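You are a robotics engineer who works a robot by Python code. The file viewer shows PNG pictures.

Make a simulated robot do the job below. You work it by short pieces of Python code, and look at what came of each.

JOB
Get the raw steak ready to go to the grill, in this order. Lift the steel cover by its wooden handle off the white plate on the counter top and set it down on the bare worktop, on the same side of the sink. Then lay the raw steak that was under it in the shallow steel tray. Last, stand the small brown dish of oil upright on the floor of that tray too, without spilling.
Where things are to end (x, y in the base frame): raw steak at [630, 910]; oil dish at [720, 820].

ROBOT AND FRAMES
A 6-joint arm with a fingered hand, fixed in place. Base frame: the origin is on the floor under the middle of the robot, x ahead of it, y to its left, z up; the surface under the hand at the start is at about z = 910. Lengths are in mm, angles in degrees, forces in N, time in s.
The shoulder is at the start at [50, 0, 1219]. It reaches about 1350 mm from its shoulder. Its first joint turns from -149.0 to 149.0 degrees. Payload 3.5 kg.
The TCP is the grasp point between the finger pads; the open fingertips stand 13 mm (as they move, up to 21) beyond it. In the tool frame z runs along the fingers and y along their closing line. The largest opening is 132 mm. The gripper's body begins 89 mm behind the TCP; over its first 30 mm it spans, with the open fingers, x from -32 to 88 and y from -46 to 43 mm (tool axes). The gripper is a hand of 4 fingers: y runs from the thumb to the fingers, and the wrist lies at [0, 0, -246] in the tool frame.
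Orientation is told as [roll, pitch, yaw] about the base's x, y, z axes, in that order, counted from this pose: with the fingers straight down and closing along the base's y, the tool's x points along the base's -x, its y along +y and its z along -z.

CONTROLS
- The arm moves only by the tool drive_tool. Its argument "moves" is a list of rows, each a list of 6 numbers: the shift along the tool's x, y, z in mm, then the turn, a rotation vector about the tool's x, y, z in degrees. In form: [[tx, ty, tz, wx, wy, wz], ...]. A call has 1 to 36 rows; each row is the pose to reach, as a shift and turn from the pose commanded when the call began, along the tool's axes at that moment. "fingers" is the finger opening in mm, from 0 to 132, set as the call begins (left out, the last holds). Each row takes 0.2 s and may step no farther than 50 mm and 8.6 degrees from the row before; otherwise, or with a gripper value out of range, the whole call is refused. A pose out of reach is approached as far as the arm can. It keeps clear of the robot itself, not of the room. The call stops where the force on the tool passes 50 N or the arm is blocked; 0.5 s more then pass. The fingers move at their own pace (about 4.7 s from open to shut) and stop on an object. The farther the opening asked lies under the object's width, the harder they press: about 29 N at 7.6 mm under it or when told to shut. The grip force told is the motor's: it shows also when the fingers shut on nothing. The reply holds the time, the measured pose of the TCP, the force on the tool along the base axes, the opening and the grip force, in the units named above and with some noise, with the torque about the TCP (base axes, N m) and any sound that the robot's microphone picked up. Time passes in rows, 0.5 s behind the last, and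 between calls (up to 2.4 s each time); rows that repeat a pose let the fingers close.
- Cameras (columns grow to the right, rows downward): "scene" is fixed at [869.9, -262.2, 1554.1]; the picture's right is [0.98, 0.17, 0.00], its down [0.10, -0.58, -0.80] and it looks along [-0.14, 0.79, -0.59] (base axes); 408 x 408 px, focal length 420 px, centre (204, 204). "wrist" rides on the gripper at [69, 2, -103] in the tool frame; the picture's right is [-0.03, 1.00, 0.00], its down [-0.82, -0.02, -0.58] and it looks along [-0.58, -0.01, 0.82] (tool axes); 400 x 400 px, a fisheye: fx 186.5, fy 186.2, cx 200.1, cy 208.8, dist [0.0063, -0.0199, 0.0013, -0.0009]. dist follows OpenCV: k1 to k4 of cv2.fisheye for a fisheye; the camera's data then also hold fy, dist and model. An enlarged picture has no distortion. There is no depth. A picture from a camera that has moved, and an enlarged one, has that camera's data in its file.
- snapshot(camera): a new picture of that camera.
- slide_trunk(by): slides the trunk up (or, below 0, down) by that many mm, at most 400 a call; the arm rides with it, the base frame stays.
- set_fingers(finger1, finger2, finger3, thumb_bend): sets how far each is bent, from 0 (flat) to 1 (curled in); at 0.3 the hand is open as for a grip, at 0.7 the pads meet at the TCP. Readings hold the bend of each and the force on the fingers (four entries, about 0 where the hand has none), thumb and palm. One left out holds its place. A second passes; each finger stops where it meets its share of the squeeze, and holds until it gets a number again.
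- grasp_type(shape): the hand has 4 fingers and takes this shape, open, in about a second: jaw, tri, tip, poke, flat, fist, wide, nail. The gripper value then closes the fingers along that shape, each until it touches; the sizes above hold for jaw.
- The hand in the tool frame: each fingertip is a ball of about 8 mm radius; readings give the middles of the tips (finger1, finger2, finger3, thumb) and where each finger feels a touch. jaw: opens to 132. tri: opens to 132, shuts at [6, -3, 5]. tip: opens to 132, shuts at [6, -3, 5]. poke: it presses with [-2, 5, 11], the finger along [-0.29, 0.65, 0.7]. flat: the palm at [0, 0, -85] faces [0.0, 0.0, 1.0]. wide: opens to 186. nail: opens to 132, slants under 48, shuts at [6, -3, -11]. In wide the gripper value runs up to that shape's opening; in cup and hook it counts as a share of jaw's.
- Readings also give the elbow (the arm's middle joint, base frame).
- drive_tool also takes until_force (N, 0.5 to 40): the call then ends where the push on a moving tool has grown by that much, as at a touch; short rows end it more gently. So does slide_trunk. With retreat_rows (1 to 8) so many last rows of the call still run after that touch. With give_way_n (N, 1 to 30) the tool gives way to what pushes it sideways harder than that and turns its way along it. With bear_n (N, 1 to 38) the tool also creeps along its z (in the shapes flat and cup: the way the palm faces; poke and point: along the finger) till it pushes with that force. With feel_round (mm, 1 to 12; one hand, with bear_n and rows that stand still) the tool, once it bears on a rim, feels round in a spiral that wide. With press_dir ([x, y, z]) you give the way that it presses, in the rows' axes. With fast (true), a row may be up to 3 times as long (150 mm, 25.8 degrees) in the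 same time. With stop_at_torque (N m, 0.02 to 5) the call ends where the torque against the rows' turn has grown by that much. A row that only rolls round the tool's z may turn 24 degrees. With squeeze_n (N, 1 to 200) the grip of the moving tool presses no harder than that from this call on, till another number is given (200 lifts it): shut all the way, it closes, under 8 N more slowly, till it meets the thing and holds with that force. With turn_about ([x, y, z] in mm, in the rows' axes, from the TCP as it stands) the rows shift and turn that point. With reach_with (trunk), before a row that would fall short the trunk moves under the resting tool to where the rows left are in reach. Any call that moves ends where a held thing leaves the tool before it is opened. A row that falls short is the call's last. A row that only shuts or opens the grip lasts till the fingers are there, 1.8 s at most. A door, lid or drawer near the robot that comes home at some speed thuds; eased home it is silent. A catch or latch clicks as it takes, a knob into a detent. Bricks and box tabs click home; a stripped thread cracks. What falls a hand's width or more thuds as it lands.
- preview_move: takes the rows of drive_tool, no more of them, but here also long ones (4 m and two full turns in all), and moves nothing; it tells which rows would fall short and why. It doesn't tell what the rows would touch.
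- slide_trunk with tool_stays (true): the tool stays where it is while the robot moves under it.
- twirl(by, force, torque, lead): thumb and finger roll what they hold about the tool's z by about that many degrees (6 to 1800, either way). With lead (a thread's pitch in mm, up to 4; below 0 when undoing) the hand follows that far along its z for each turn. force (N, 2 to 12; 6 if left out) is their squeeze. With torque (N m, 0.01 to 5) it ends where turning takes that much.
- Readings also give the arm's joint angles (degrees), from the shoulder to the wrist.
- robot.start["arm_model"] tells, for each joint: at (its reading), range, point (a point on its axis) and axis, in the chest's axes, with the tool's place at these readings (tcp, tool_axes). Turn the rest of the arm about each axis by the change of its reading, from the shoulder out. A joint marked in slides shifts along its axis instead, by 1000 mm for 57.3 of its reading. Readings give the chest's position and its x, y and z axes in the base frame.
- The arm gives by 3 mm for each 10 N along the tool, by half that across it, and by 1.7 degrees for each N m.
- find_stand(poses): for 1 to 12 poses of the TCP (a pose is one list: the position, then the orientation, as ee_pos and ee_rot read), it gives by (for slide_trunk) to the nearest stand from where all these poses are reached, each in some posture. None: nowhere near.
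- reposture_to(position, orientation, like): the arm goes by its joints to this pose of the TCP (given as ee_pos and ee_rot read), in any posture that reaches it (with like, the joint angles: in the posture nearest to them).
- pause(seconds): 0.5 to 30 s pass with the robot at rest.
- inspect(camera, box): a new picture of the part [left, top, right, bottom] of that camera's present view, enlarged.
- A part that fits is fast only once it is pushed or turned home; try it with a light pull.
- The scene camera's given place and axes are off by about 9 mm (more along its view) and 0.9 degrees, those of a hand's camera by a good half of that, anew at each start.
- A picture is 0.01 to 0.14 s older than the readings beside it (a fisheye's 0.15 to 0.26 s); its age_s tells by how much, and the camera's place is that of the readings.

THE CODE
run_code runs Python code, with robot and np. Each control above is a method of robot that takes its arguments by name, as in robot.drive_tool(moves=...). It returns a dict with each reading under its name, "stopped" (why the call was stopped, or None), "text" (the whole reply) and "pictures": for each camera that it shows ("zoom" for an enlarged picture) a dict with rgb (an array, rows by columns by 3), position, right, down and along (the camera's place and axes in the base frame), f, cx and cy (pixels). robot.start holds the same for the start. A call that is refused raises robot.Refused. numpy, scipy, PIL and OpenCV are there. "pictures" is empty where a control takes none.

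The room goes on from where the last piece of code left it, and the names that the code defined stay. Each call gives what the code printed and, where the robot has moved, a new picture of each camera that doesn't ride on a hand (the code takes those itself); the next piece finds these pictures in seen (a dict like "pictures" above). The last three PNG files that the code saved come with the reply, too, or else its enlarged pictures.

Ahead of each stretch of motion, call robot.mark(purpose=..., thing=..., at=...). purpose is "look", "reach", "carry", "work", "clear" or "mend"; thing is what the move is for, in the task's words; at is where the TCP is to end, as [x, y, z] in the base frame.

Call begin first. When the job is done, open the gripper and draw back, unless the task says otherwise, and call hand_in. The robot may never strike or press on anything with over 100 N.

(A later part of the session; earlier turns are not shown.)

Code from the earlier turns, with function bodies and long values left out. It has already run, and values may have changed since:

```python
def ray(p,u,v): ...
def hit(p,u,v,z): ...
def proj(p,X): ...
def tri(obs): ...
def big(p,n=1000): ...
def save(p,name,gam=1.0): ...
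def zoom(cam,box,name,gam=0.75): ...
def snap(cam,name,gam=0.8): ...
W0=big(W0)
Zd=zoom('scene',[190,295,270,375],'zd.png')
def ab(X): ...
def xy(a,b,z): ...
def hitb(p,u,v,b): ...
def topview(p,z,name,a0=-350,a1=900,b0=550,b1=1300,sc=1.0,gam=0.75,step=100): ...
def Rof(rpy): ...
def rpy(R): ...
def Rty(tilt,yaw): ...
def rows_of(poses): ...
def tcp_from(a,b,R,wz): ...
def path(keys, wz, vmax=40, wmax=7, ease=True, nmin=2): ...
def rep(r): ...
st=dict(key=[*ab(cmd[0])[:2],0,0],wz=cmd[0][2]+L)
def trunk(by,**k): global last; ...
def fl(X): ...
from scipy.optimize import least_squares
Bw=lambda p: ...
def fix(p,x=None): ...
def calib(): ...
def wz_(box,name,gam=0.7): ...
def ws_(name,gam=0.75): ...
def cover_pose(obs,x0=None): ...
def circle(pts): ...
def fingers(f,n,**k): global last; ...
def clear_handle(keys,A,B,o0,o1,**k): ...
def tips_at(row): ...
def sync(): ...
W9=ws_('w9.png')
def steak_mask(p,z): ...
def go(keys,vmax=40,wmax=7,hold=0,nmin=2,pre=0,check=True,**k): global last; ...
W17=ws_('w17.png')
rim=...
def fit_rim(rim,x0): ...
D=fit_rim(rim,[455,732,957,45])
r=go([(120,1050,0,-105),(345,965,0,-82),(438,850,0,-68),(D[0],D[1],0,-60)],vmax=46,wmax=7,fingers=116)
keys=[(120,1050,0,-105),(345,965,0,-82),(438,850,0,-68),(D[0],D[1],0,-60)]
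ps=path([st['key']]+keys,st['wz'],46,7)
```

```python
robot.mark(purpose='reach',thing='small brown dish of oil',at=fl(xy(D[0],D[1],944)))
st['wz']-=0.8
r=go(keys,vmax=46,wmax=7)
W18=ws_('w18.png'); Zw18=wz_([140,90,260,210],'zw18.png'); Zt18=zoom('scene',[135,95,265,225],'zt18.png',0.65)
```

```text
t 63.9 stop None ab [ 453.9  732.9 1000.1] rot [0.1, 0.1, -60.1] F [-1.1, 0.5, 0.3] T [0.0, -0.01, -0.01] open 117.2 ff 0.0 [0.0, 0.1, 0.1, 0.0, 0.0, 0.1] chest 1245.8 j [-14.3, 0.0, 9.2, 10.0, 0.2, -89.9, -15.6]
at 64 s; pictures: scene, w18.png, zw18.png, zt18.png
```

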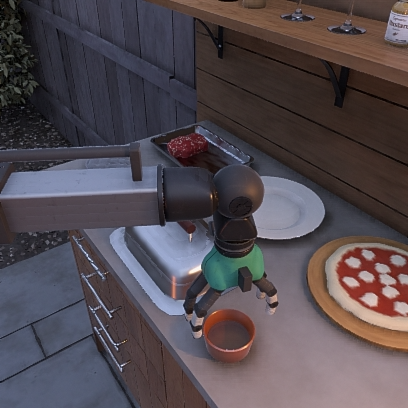

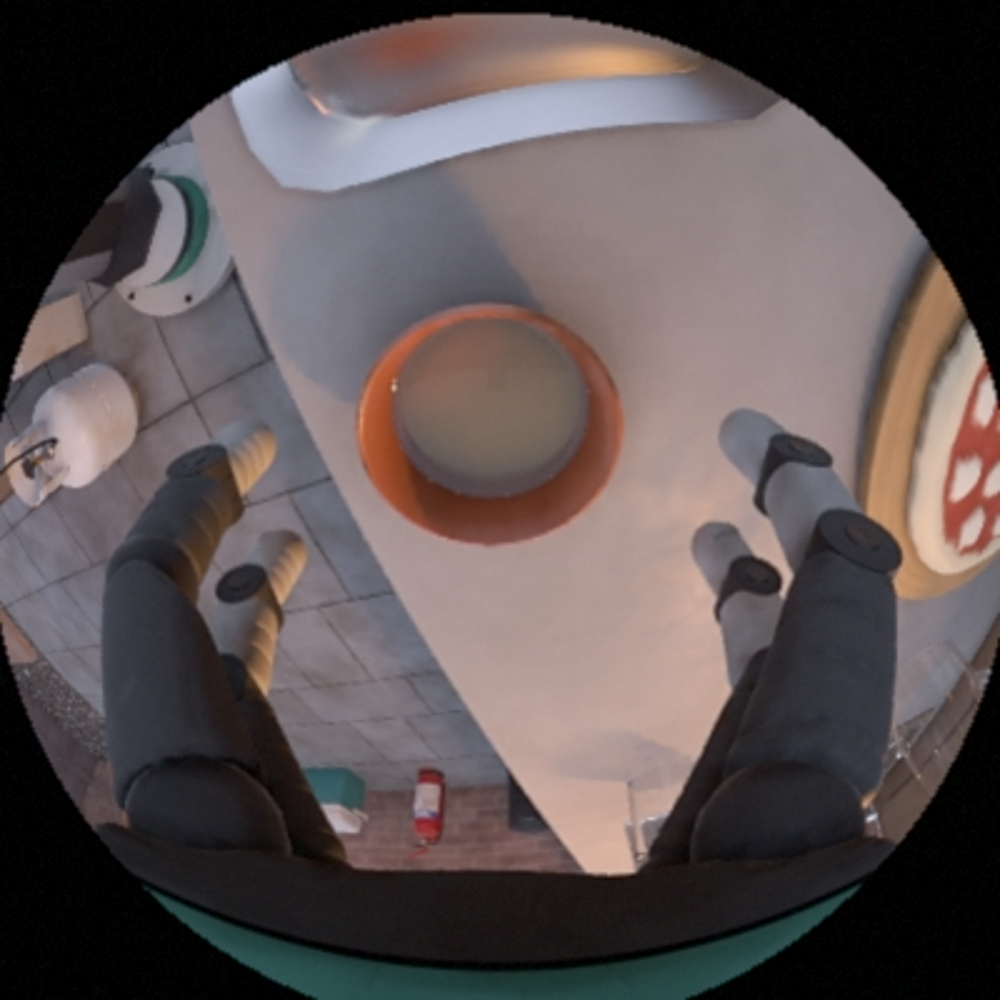

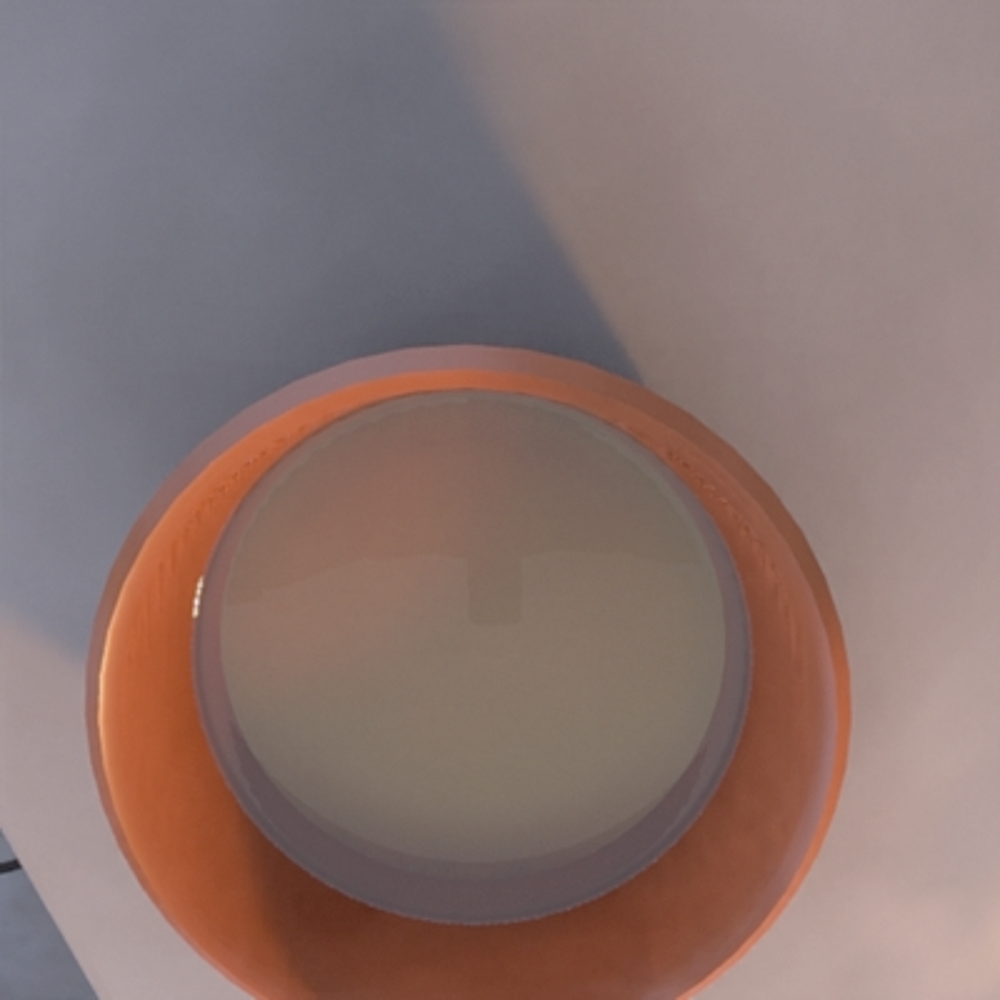

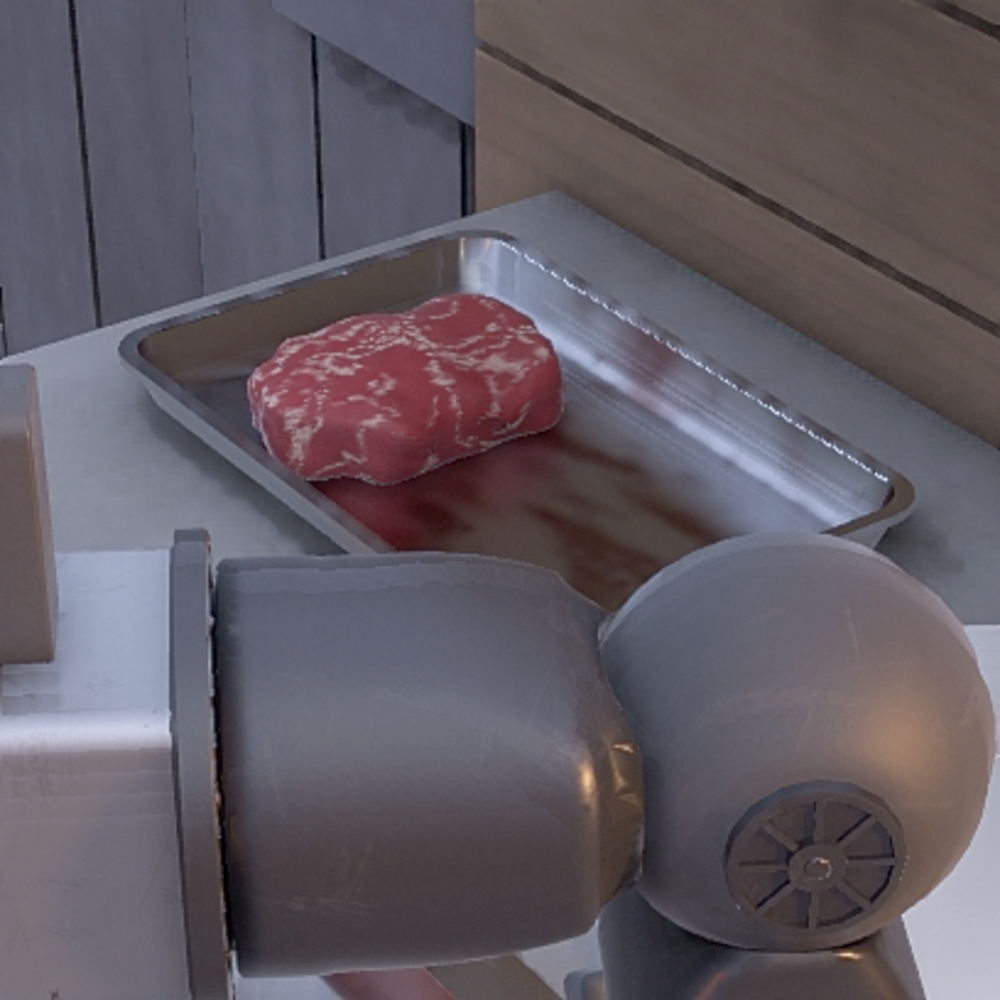

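```python
rim2=[(Zw18,u,v) for u,v in [(85,700),(190,452),(470,345),(740,450),(852,710),(765,940),(160,925)]]+[(W18,490,546)]
D2=fit_rim(rim[:8]+rim2,D)
c,e=circle([ab(hit(fix(p),u,v,D2[2])) for p,u,v in rim2]); print(c,e)
if np.linalg.norm(c[:2]-ab(last['ee_pos'])[:2])<3.5:
    r=trunk(D2[2]-12-1000)
    W19=ws_('w19.png'); Zd19=zoom('scene',[175,275,290,390],'zd19.png')
```

```text
rim [455.9 730.6 959.6  45.3] [-0.5 -0.3 -0.1  0.6  0.5  0.5 -0.1 -0.4  0.3  0.3 -0.1 -0.1 -0.5 -0.
  1.3 -1.2]
[455.6 730.1  45.3] [-0.2 -0.2 -0.2  0.1 -0.   0.5  1.  -1. ]
t 65.1 stop None ab [455.  732.8 947.6] rot [0.1, 0.0, -60.1] F [0.1, 0.3, 0.1] T [0.01, -0.02, 0.0] open 117.2 ff 0.1 [0.1, 0.0, 0.1, 0.1, 0.0, 0.0] chest 1193.8 j [-14.4, 0.0, 9.2, 10.0, 0.1, -90.0, -15.5]
at 65 s; pictures: scene, w19.png, zd19.png
```

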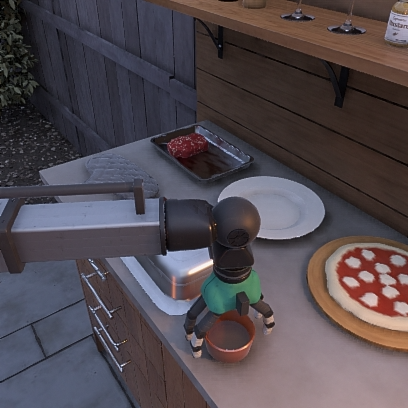

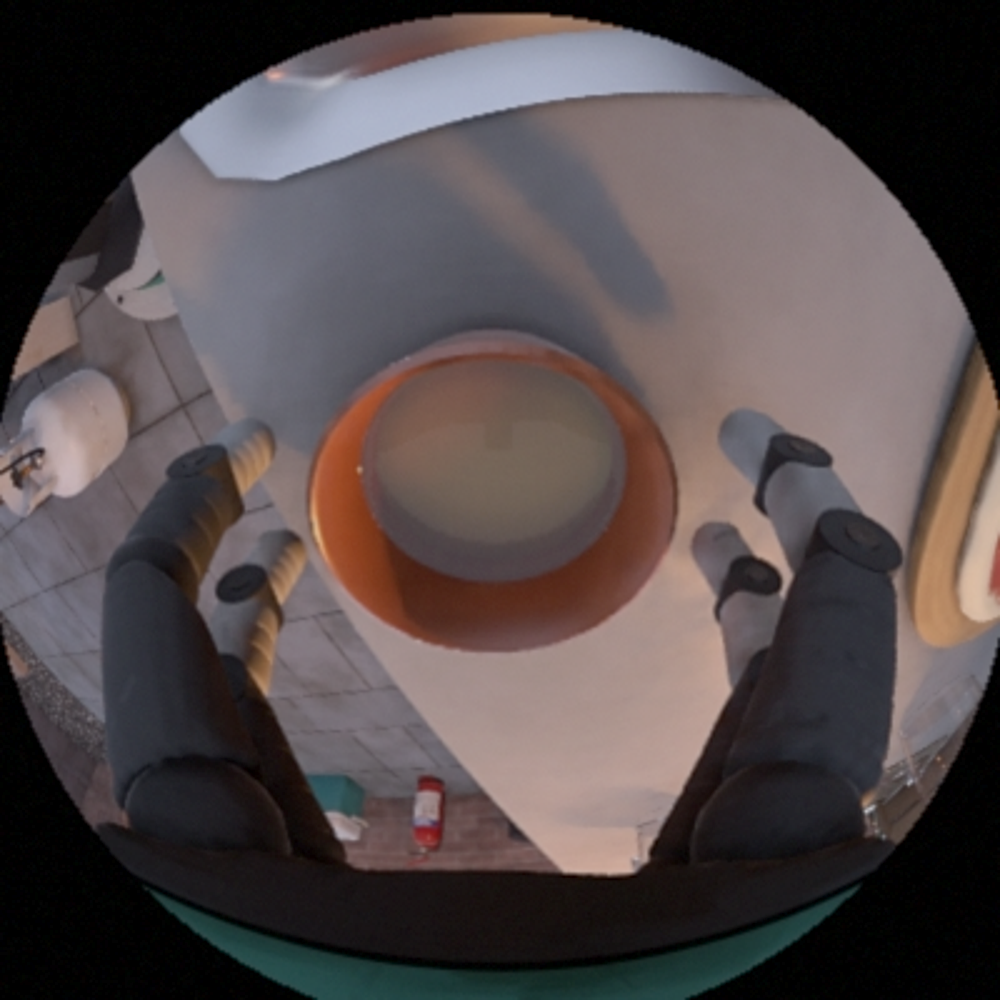

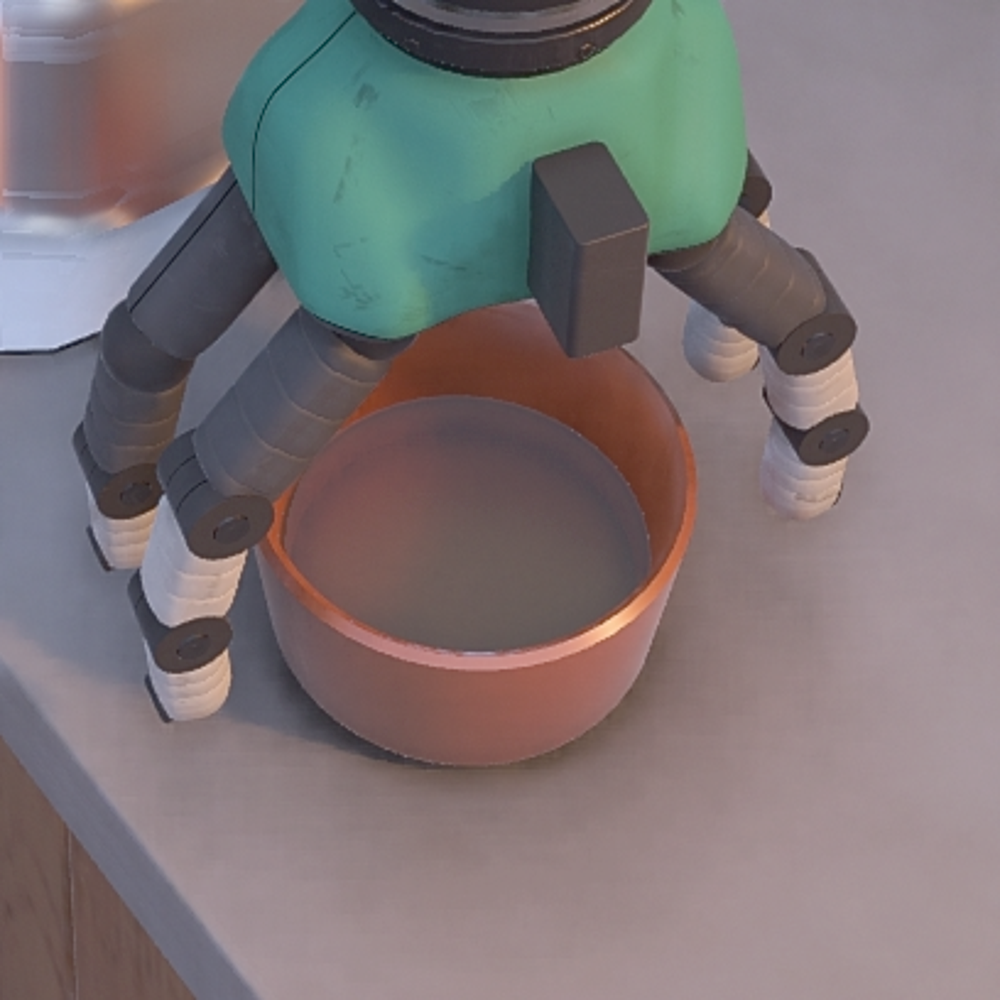

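```python
r=fingers(70,4,squeeze_n=14); print(r['fingertips'],r.get('touch'))
W20=ws_('w20.png')
ff=np.array(r['finger forces'])[[0,1,2,4]]
if ff.min()>3:
    robot.mark(purpose='carry',thing='small brown dish of oil',at=[720,820,950])
    r=trunk(50); print(r['fingertips'],r.get('touch'))
W21=ws_('w21.png'); Zd21=zoom('scene',[175,265,290,380],'zd21.png')
```

```text
t 67.0 stop None ab [455.1 732.9 947.5] rot [0.1, 0.0, -60.1] F [0.5, 0.8, 0.5] T [-0.01, -0.03, 0.01] open 74.3 ff 13.8 [12.3, 11.5, 13.5, 0.0, 9.3, 0.0] chest 1193.9 j [-14.4, 0.0, 9.2, 10.0, 0.2, -90.0, -15.5]
[[17.9, 41.9, 5.0], [-17.7, 43.5, 4.8], [-18.2, -46.8, 4.6], [19.2, -46.5, 4.8]] [[16.9, 36.6, 4.4], [-16.1, 38.2, 3.9], [-16.8, -43.6, 4.5], [15.5, -43.0, -3.2]]
t 68.2 stop None ab [454.1 732.5 998.3] rot [0.1, 0.1, -60.1] F [0.4, 0.1, -1.8] T [0.01, 0.02, 0.04] open 74.3 ff 14.1 [12.2, 11.5, 13.5, 0.0, 9.3, 0.1] chest 1245.4 j [-14.4, 0.0, 9.1, 10.0, 0.2, -90.0, -15.5]
[[17.9, 41.9, 5.0], [-17.7, 43.5, 4.8], [-18.2, -46.8, 4.6], [19.2, -46.5, 4.8]] [[17.3, 36.5, 4.6], [-16.0, 38.7, 3.4], [-16.4, -42.8, 4.4], [16.5, -43.2, -3.7]]
at 68 s; pictures: scene, w20.png, w21.png, zd21.png
```

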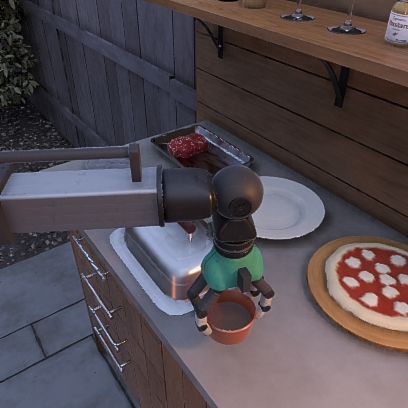

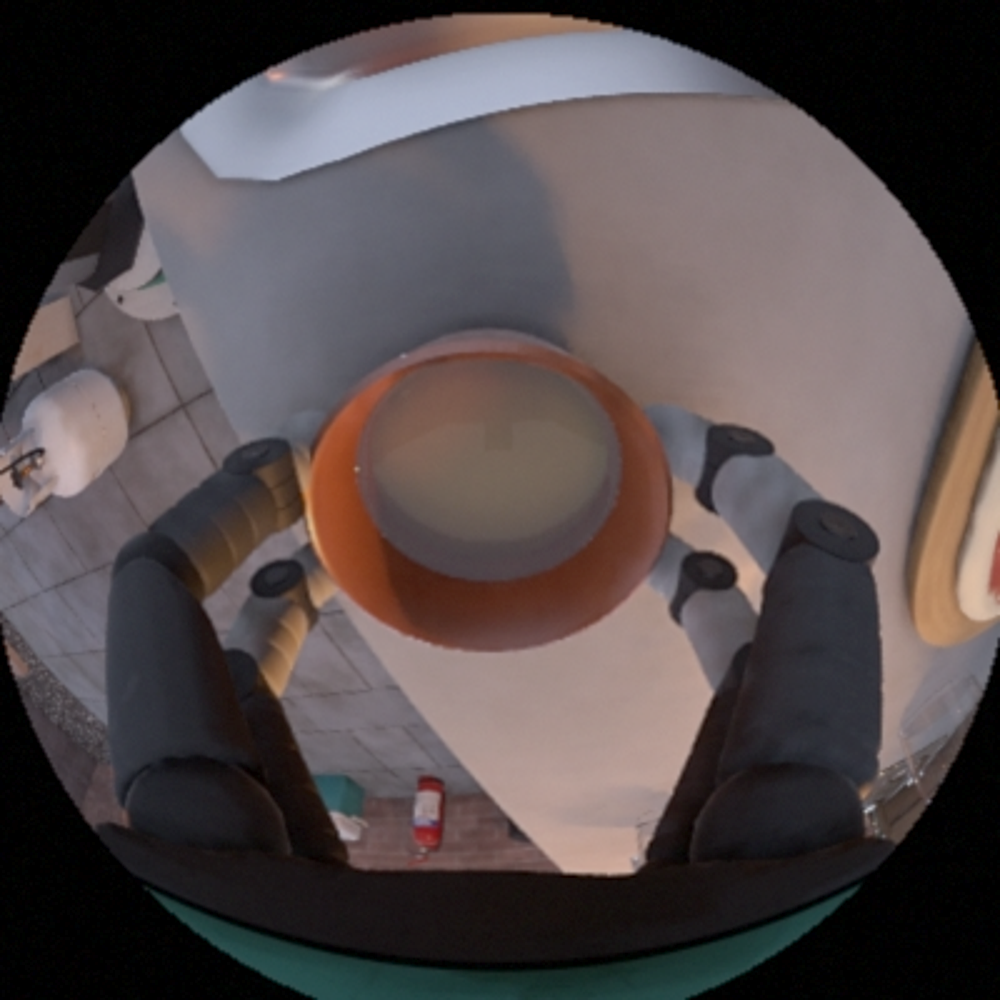

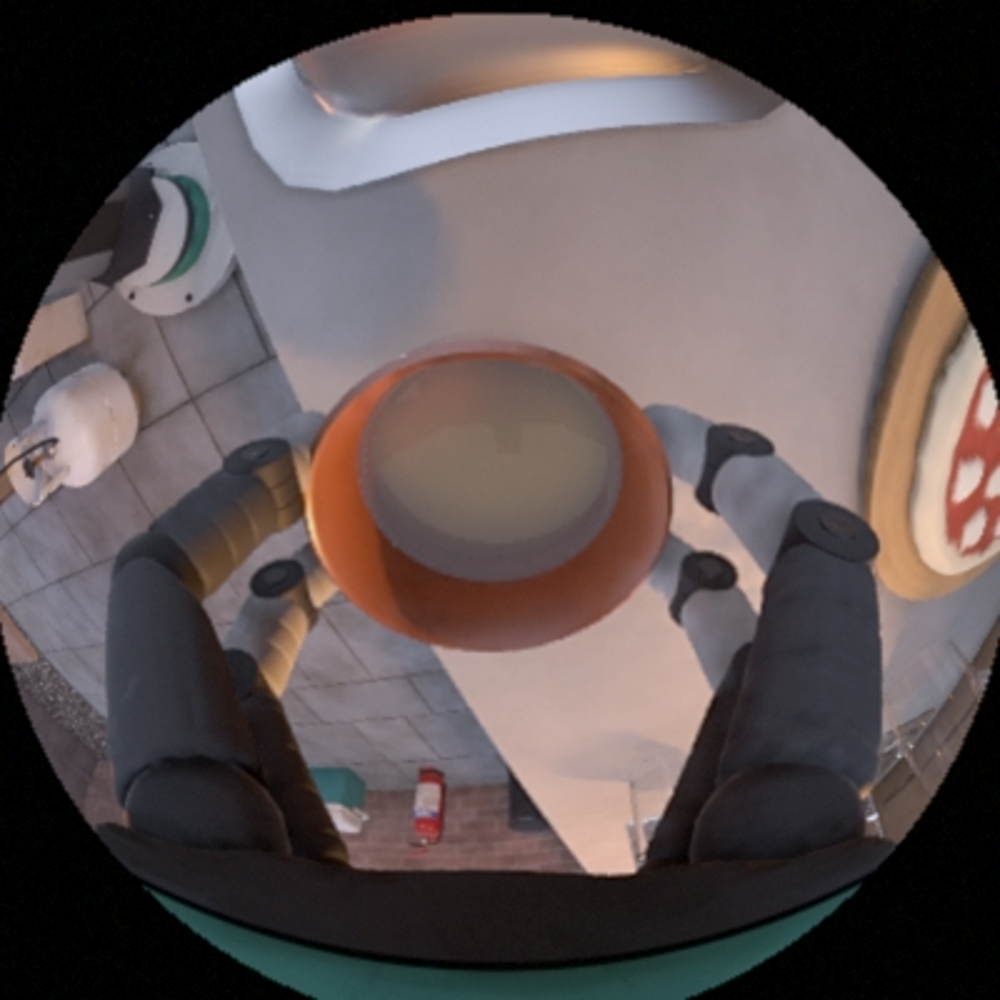

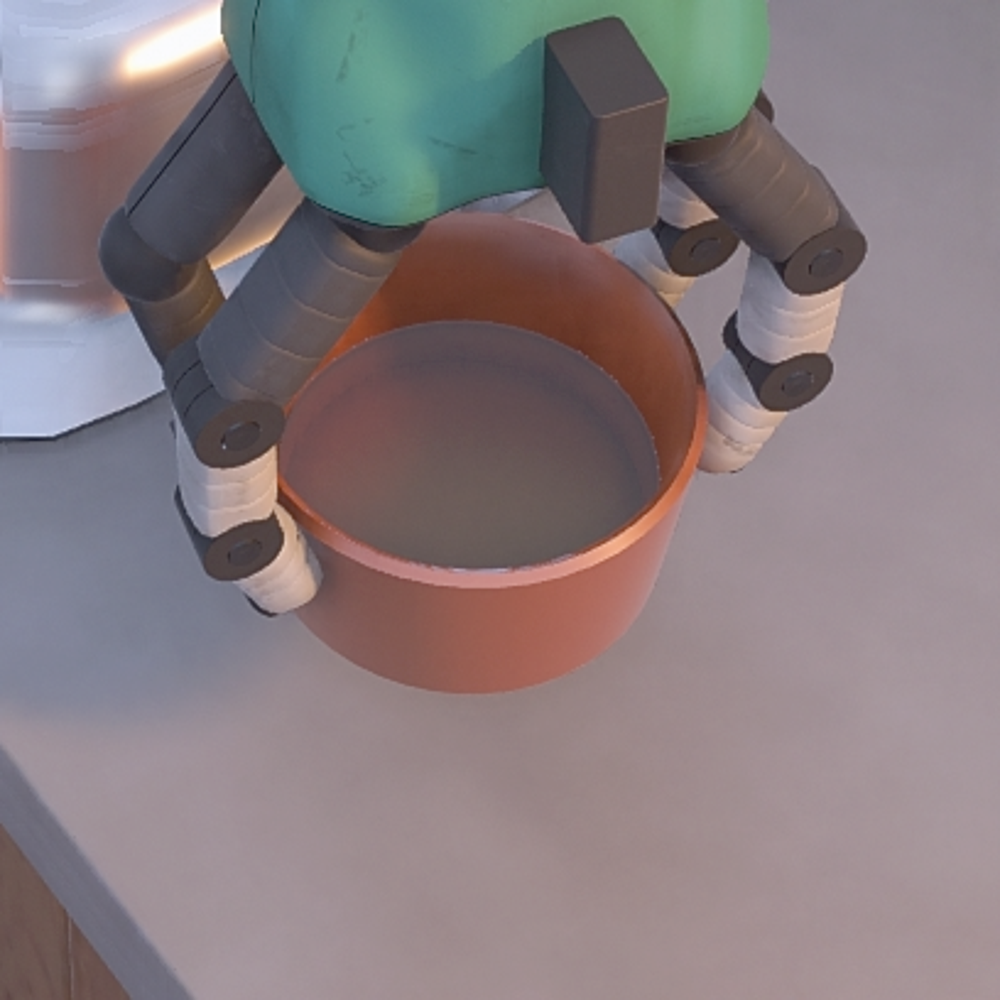

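```python
sync()
keys=[(438,850,0,-57),(345,965,0,-54),(130,1055,0,-49),(-63,1091.5,0,-44.6)]
ps=path([st['key']]+keys,st['wz'],33,6)
ok=[float(dz) for dz in np.arange(-2,2.1,.5) if robot.preview_move(moves=rows_of([(P+[0,0,dz],R) for P,R in ps]))['text'].startswith('every')]
print(len(ps),ok)
assert ok and abs(np.median(ok))<=1
st['wz']+=np.median(ok)
robot.mark(purpose='carry',thing='small brown dish of oil',at=[720,820,950])
r=go(keys,vmax=33,wmax=6)
W22=ws_('w22.png'); Zt22=zoom('scene',[140,90,270,220],'zt22.png',0.65)
topview(fix(W22),940,'topw.png',a0=-330,a1=70,b0=940,b1=1280,sc=2.5,step=20)
```

```text
sync [455.1 732.9 997.8] [0.0, 0.0, -60.0] 1244.1
29 [-1.5, -1.0, -0.5, 0.0]
t 74.4 stop None ab [ -63.1 1091.4  997.9] rot [-0.1, 0.4, -44.6] F [0.0, 0.0, -1.5] T [0.0, 0.02, 0.0] open 74.3 ff 14.0 [12.2, 11.4, 13.5, 0.2, 9.3, 0.0] chest 1245.4 j [-50.6, 0.0, 16.3, 17.0, 0.4, -90.1, 5.2]
at 74 s; pictures: scene, w22.png, zt22.png, topw.png
```

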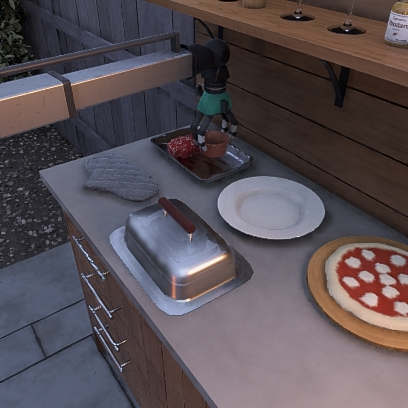

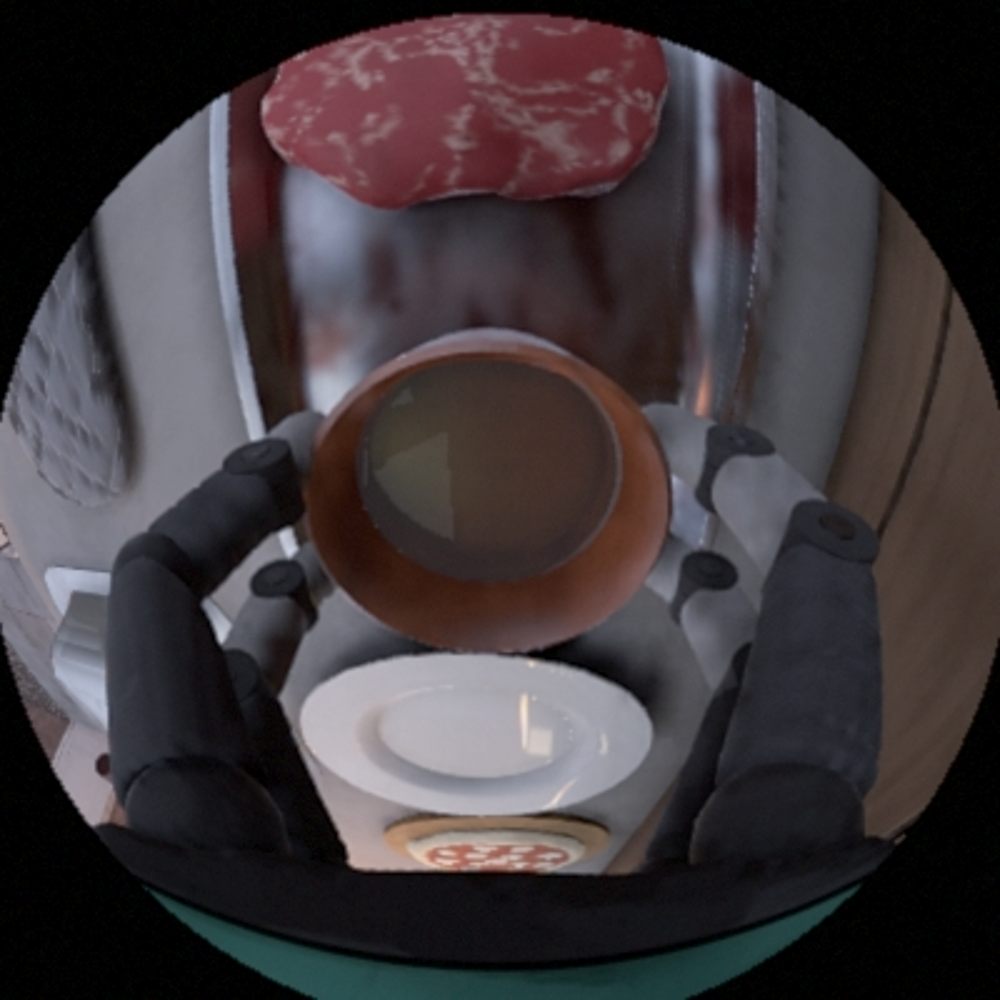

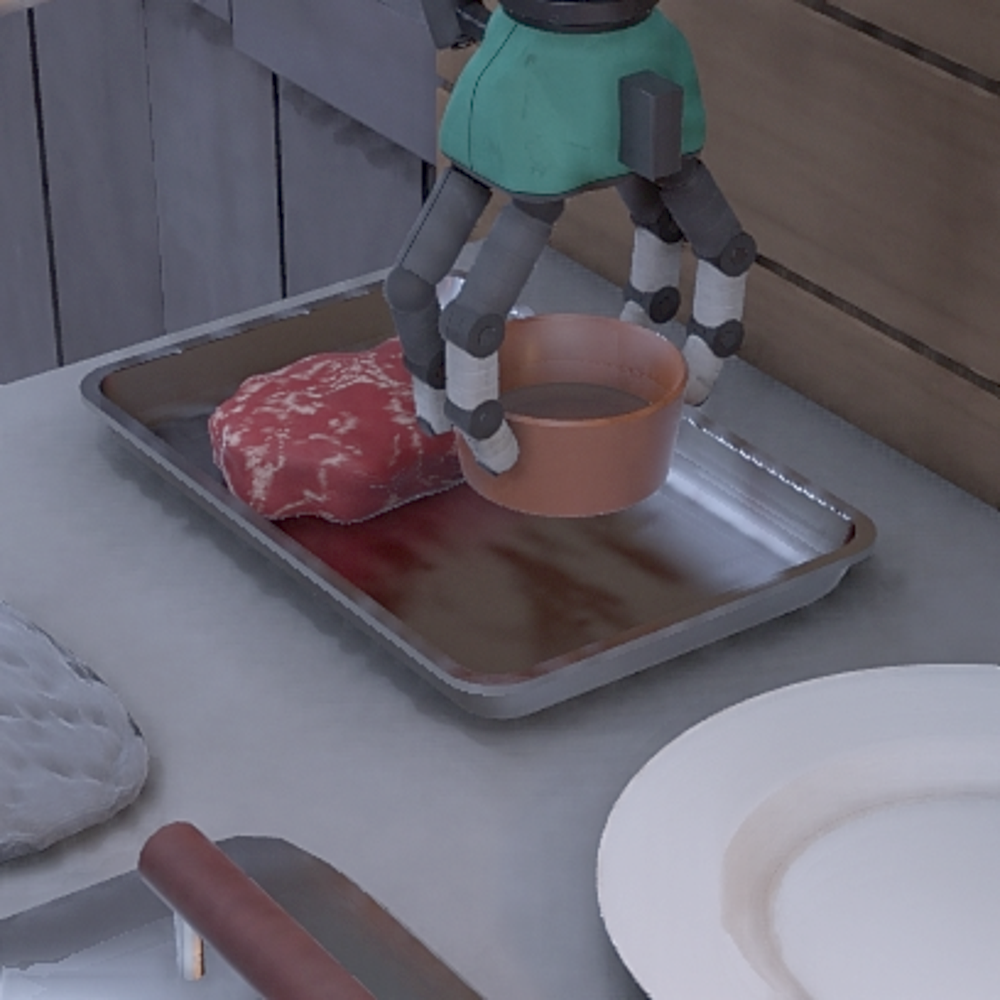

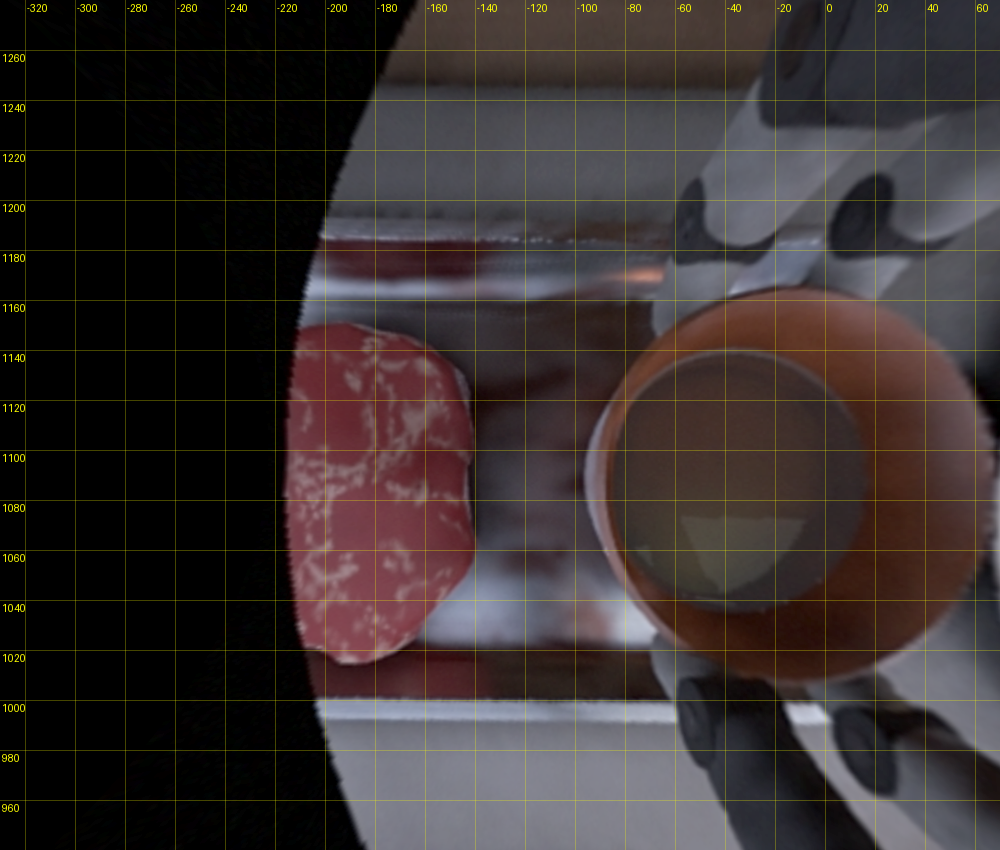

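```python
r=trunk(-42)
r=trunk(-10,until_force=3); print(r['text'])
W23=ws_('w23.png'); Zt23=zoom('scene',[170,115,260,205],'zt23.png',0.6)
```

```text
t 75.3 stop None ab [ -62.5 1091.4  954.7] rot [-0.1, 0.3, -44.7] F [0.1, 0.0, -1.8] T [-0.02, 0.01, -0.01] open 74.3 ff 14.2 [12.1, 11.3, 13.4, 0.1, 9.3, 0.1] chest 1202.4 j [-50.7, 0.0, 16.3, 17.0, 0.3, -90.0, 5.2]
t 76.5 stop the force on the tool changed by as much as was asked; the commanded pose is now the measured one ab [ -63.8 1091.3  953. ] rot [-0.1, 0.3, -44.7] F [0.5, -0.2, -1.6] T [0.0, 0.0, 0.0] open 74.8 ff 14.0 [12.7, 11.7, 14.7, 0.1, 10.2, 0.0] chest 1197.1 j [-50.7, 0.0, 16.3, 17.0, 0.3, -90.0, 5.2]
clock: 76.5
ee_pos: [720.8, 821.8, 953.0]
ee_rot: [-0.1, 0.3, -44.7]
wrist_force: [0.5, -0.2, -1.6]
ft_torque: [0.0, 0.0, 0.0]
opening: 74.8
finger_force: 14.0
shape: jaw
bend: [0.5, 0.48, 0.46, 0.47]
finger forces: [12.7, 11.7, 14.7, 0.1, 10.2, 0.0]
fingertips: [[17.9, 41.9, 5.0], [-17.7, 43.5, 4.8], [-18.2, -46.8, 4.6], [17.3, -47.0, 5.4]]
touch: [[17.7, 36.6, 4.1], [-17.1, 39.0, 4.0], [-16.6, -42.9, 4.3], [14.9, -42.1, -1.7]]
joint angles: [-50.7, 0.0, 16.3, 17.0, 0.3, -90.0, 5.2]
elbow: [657.4, 744.7, 1198.2]
trunk travel left (down, up): [-863.0, 107.0]
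chest position: [-0.9, 0.5, 1197.1]
chest axes: [[1.0, 0.0, 0.0], [0.0, 1.0, 0.0], [0.0, 0.0, 1.0]]
stopped: the force on the tool changed by as much as was asked; the commanded pose is now the measured one
at 77 s; pictures: scene, w23.png, zt23.png
```

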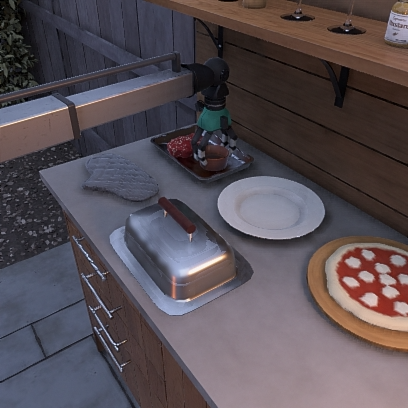

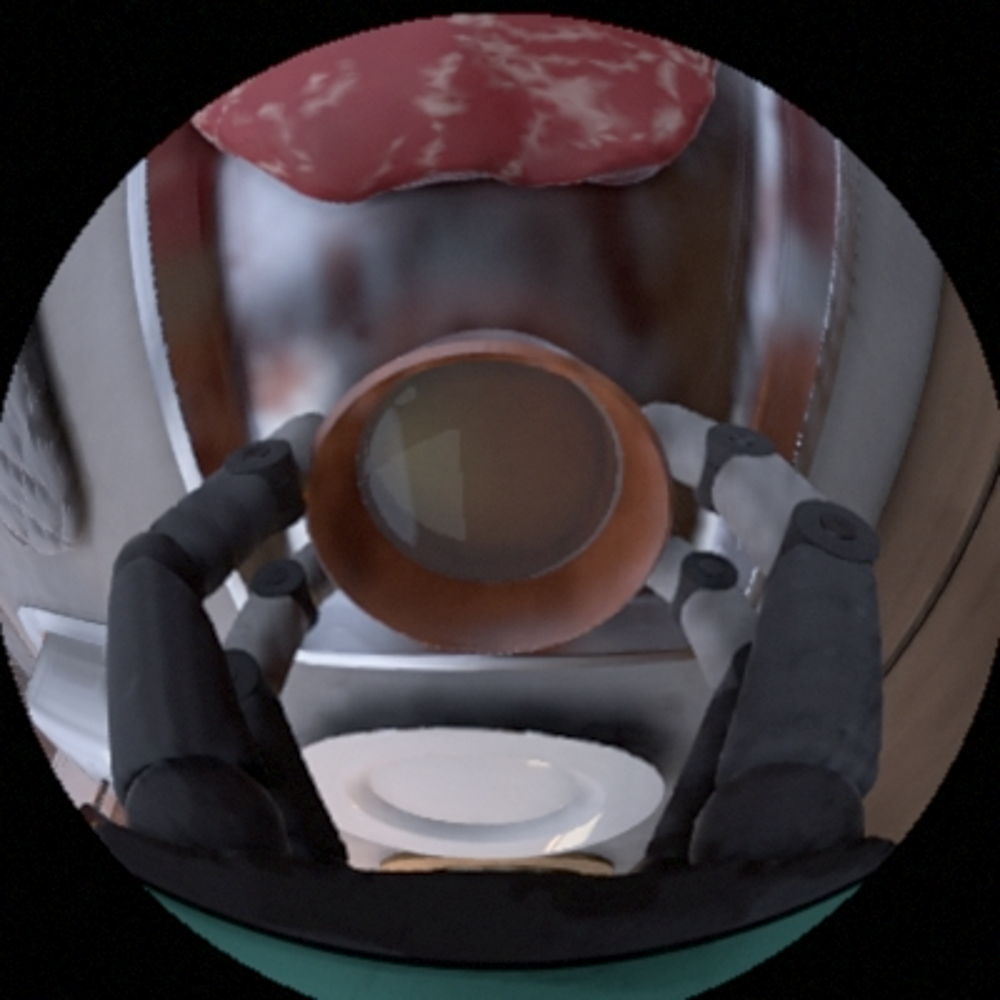

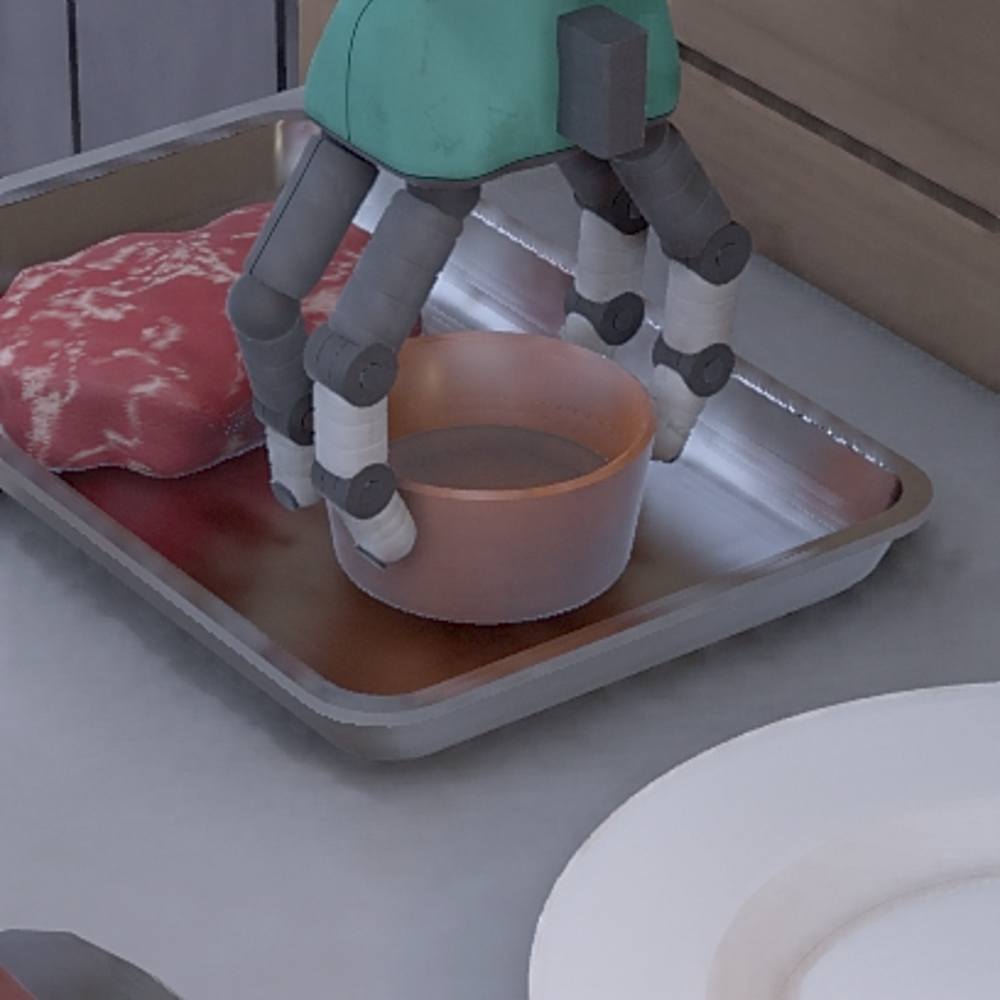

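```python
r=trunk(-1.5)
robot.mark(purpose='clear',thing='small brown dish of oil',at=fl(xy(-90,900,1015)))
r=fingers(108,4); print(r['text'].split('joint angles')[0])
assert r['opening']>98
r=trunk(64); sync()
keys=[(-90,900,0,st['key'][3])]
ps=path([st['key']]+keys,st['wz'],38,6)
ok=[float(dz) for dz in np.arange(-3,3.1,.5) if robot.preview_move(moves=rows_of([(P+[0,0,dz],R) for P,R in ps]))['text'].startswith('every')]; print(ok)
W24=ws_('w24.png')
st['wz']+=np.median(ok)
r=go(keys,vmax=38)
Zt25=zoom('scene',[140,95,270,225],'zt25.png',0.65); S25=zoom('scene',[0,0,408,408],'s25.png')
```

```text
t 77.0 stop None ab [ -63.1 1090.8  951.2] rot [0.0, 0.3, -44.5] F [0.8, 1.2, 4.4] T [-0.03, -0.04, -0.01] open 74.7 ff 13.9 [12.7, 11.3, 13.9, 0.1, 10.0, 0.0] chest 1196.7 j [-50.7, 0.0, 16.3, 17.0, 0.3, -90.0, 5.2]
t 79.6 stop None ab [ -63.2 1090.8  951. ] rot [-0.2, 0.4, -44.7] F [-0.1, 0.1, 0.0] T [0.01, -0.03, 0.03] open 105.0 ff 0.1 [0.1, 0.0, 0.0, 0.0, 0.0, 0.0] chest 1196.8 j [-50.7, 0.0, 16.3, 17.0, 0.4, -90.1, 5.2]
clock: 79.6
ee_pos: [720.9, 821.1, 951.0]
ee_rot: [-0.2, 0.4, -44.7]
wrist_force: [-0.1, 0.1, 0.0]
mean force: [0.0, 0.01, 0.9]
ft_torque: [0.01, -0.03, 0.03]
opening: 105.0
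finger_force: 0.1
shape: jaw
bend: [0.37, 0.37, 0.37, 0.38]
finger forces: [0.1, 0.0, 0.0, 0.0, 0.0, 0.0]
fingertips: [[19.0, 61.4, 5.0], [-18.6, 62.2, 5.2], [-17.7, -62.2, 5.0], [17.5, -62.5, 5.1]]

t 80.9 stop None ab [ -63.2 1091.3 1012.9] rot [-0.2, 0.4, -44.7] F [0.2, -0.9, 0.4] T [-0.02, -0.02, 0.0] open 105.0 ff 0.1 [0.0, 0.0, 0.0, 0.0, 0.0, 0.0] chest 1261.4 j [-50.7, 0.0, 16.3, 17.0, 0.4, -90.0, 5.2]
sync [ -63.1 1091.7 1014.2] [-0.03, 0.34, -44.55] 1260.5
[-1.0, -0.5, 0.0, 0.5, 1.0, 1.5, 2.0]
t 82.1 stop None ab [ -76.5 1000.1 1014.3] rot [0.0, 0.3, -44.5] F [0.3, 0.1, -0.6] T [-0.03, 0.02, 0.01] open 105.0 ff 0.1 [0.1, 0.0, 0.0, 0.0, 0.0, 0.1] chest 1261.3 j [-51.9, 0.0, 13.8, 14.4, 0.3, -90.0, 6.5]
clock: 82.1
ee_pos: [647.7, 765.8, 1014.3]
ee_rot: [0.0, 0.3, -44.5]
wrist_force: [0.3, 0.1, -0.6]
ft_torque: [-0.03, 0.02, 0.01]
opening: 105.0
finger_force: 0.1
shape: jaw
bend: [0.37, 0.37, 0.37, 0.38]
finger forces: [0.1, 0.0, 0.0, 0.0, 0.0, 0.1]
fingertips: [[19.0, 61.4, 5.0], [-18.6, 62.2, 5.2], [-17.7, -62.2, 5.0], [17.5, -62.5, 5.1]]
joint angles: [-51.9, 0.0, 13.8, 14.4, 0.3, -90.0, 6.5]
elbow: [585.6, 687.5, 1258.8]
out of reach, approached as far as the arm can: row 4 (row 4: the arm can't take that pose from this posture; short by 25.0 mm and 0.0 degrees)
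joints allow a turn about the tool's z of: [160.0, -170.0]
trunk travel left (down, up): [-926.0, 44.0]
chest position: [0.6, 0.7, 1261.3]
chest axes: [[1.0, 0.0, -0.0001], [0.0, 1.0, -0.0001], [0.0001, 0.0001, 1.0]]
Traceback (most recent call last):
  File "code44", line 12, in <module>
    r=go(keys,vmax=38)
  File "code32", line 11, in go
    if r['stopped'] or 'out of reach' in r['text']: print(r['text']); raise RuntimeError('stopped')
                                                                      ^^^^^^^^^^^^^^^^^^^^^^^^^^^^^
RuntimeError: stopped
at 82 s; pictures: scene, w24.png
```

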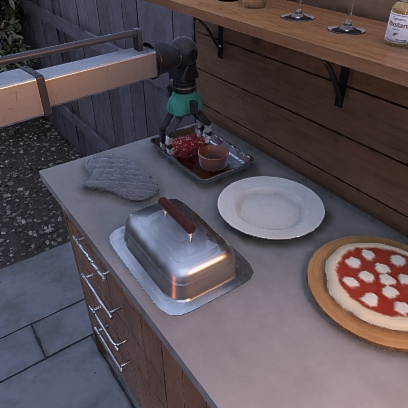

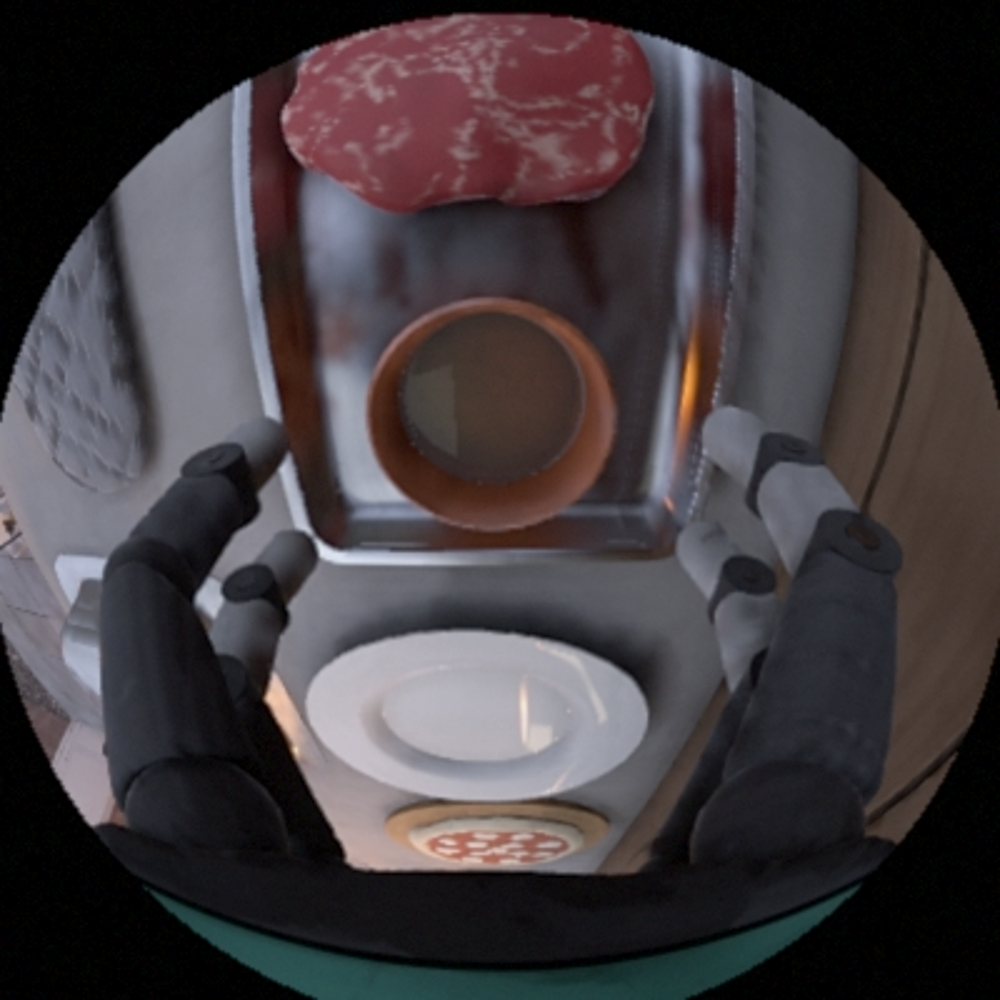

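```python
sync()
keys=[(-90,900,0,st['key'][3])]
ps=path([st['key']]+keys,st['wz'],32,6)
ok=[float(dz) for dz in np.arange(-3,3.1,.5) if robot.preview_move(moves=rows_of([(P+[0,0,dz],R) for P,R in ps]))['text'].startswith('every')]; print(ok)
robot.mark(purpose='clear',thing='small brown dish of oil',at=fl(xy(-90,900,1014)))
try: r=go(keys,vmax=32)
except RuntimeError as e: print(e)
Zt25=zoom('scene',[140,95,270,225],'zt25.png',0.65); S25=zoom('scene',[0,0,408,408],'s25.png'); W25=ws_('w25.png')
c,e=circle([hit(fix(W24),u,v,963) for u,v in [(367,412),(492,297),(618,412),(495,530)]]); print('dish',c,e)
o=np.array([hit(fix(W17),u,v,932) for u,v in [(470,250),(500,712),(312,470),(683,465)]]); print('steak',o, xy((ab(o[2])[0]+ab(o[3])[0])/2,(ab(o[0])[1]+ab(o[1])[1])/2,0))
```

```text
sync [ -76.4 1002.1 1011.8] [0.0, 0.17, -44.55] 1258.1
[0.5, 1.0, 1.5, 2.0, 2.5]
NOT MOVED would fall short: row 5 (row 5: the arm can't take that pose from this posture; short by 12.0 mm and 0.0 degrees; no clear posture reaches the last pose from here; with reach_with the robot looks for a place from which the rows are in reach)
fingertips at the last pose, as now bent (base frame): [[598.0, 761.0, 1007.0], [624.0, 735.0, 1007.0], [537.0, 647.0, 1007.0], [511.0, 672.0, 1007.0]]
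short
dish [720.1 820.4  44.6] [-0.2  0.2 -0.2  0.2]
steak [[672.4 955.1 932. ]
 [565.2 844.4 932. ]
 [608.7 950.4 932. ]
 [672.8 885.7 932. ]] [620.8 897.8   0. ]
at 82 s; pictures: scene, zt25.png, s25.png, w25.png
```

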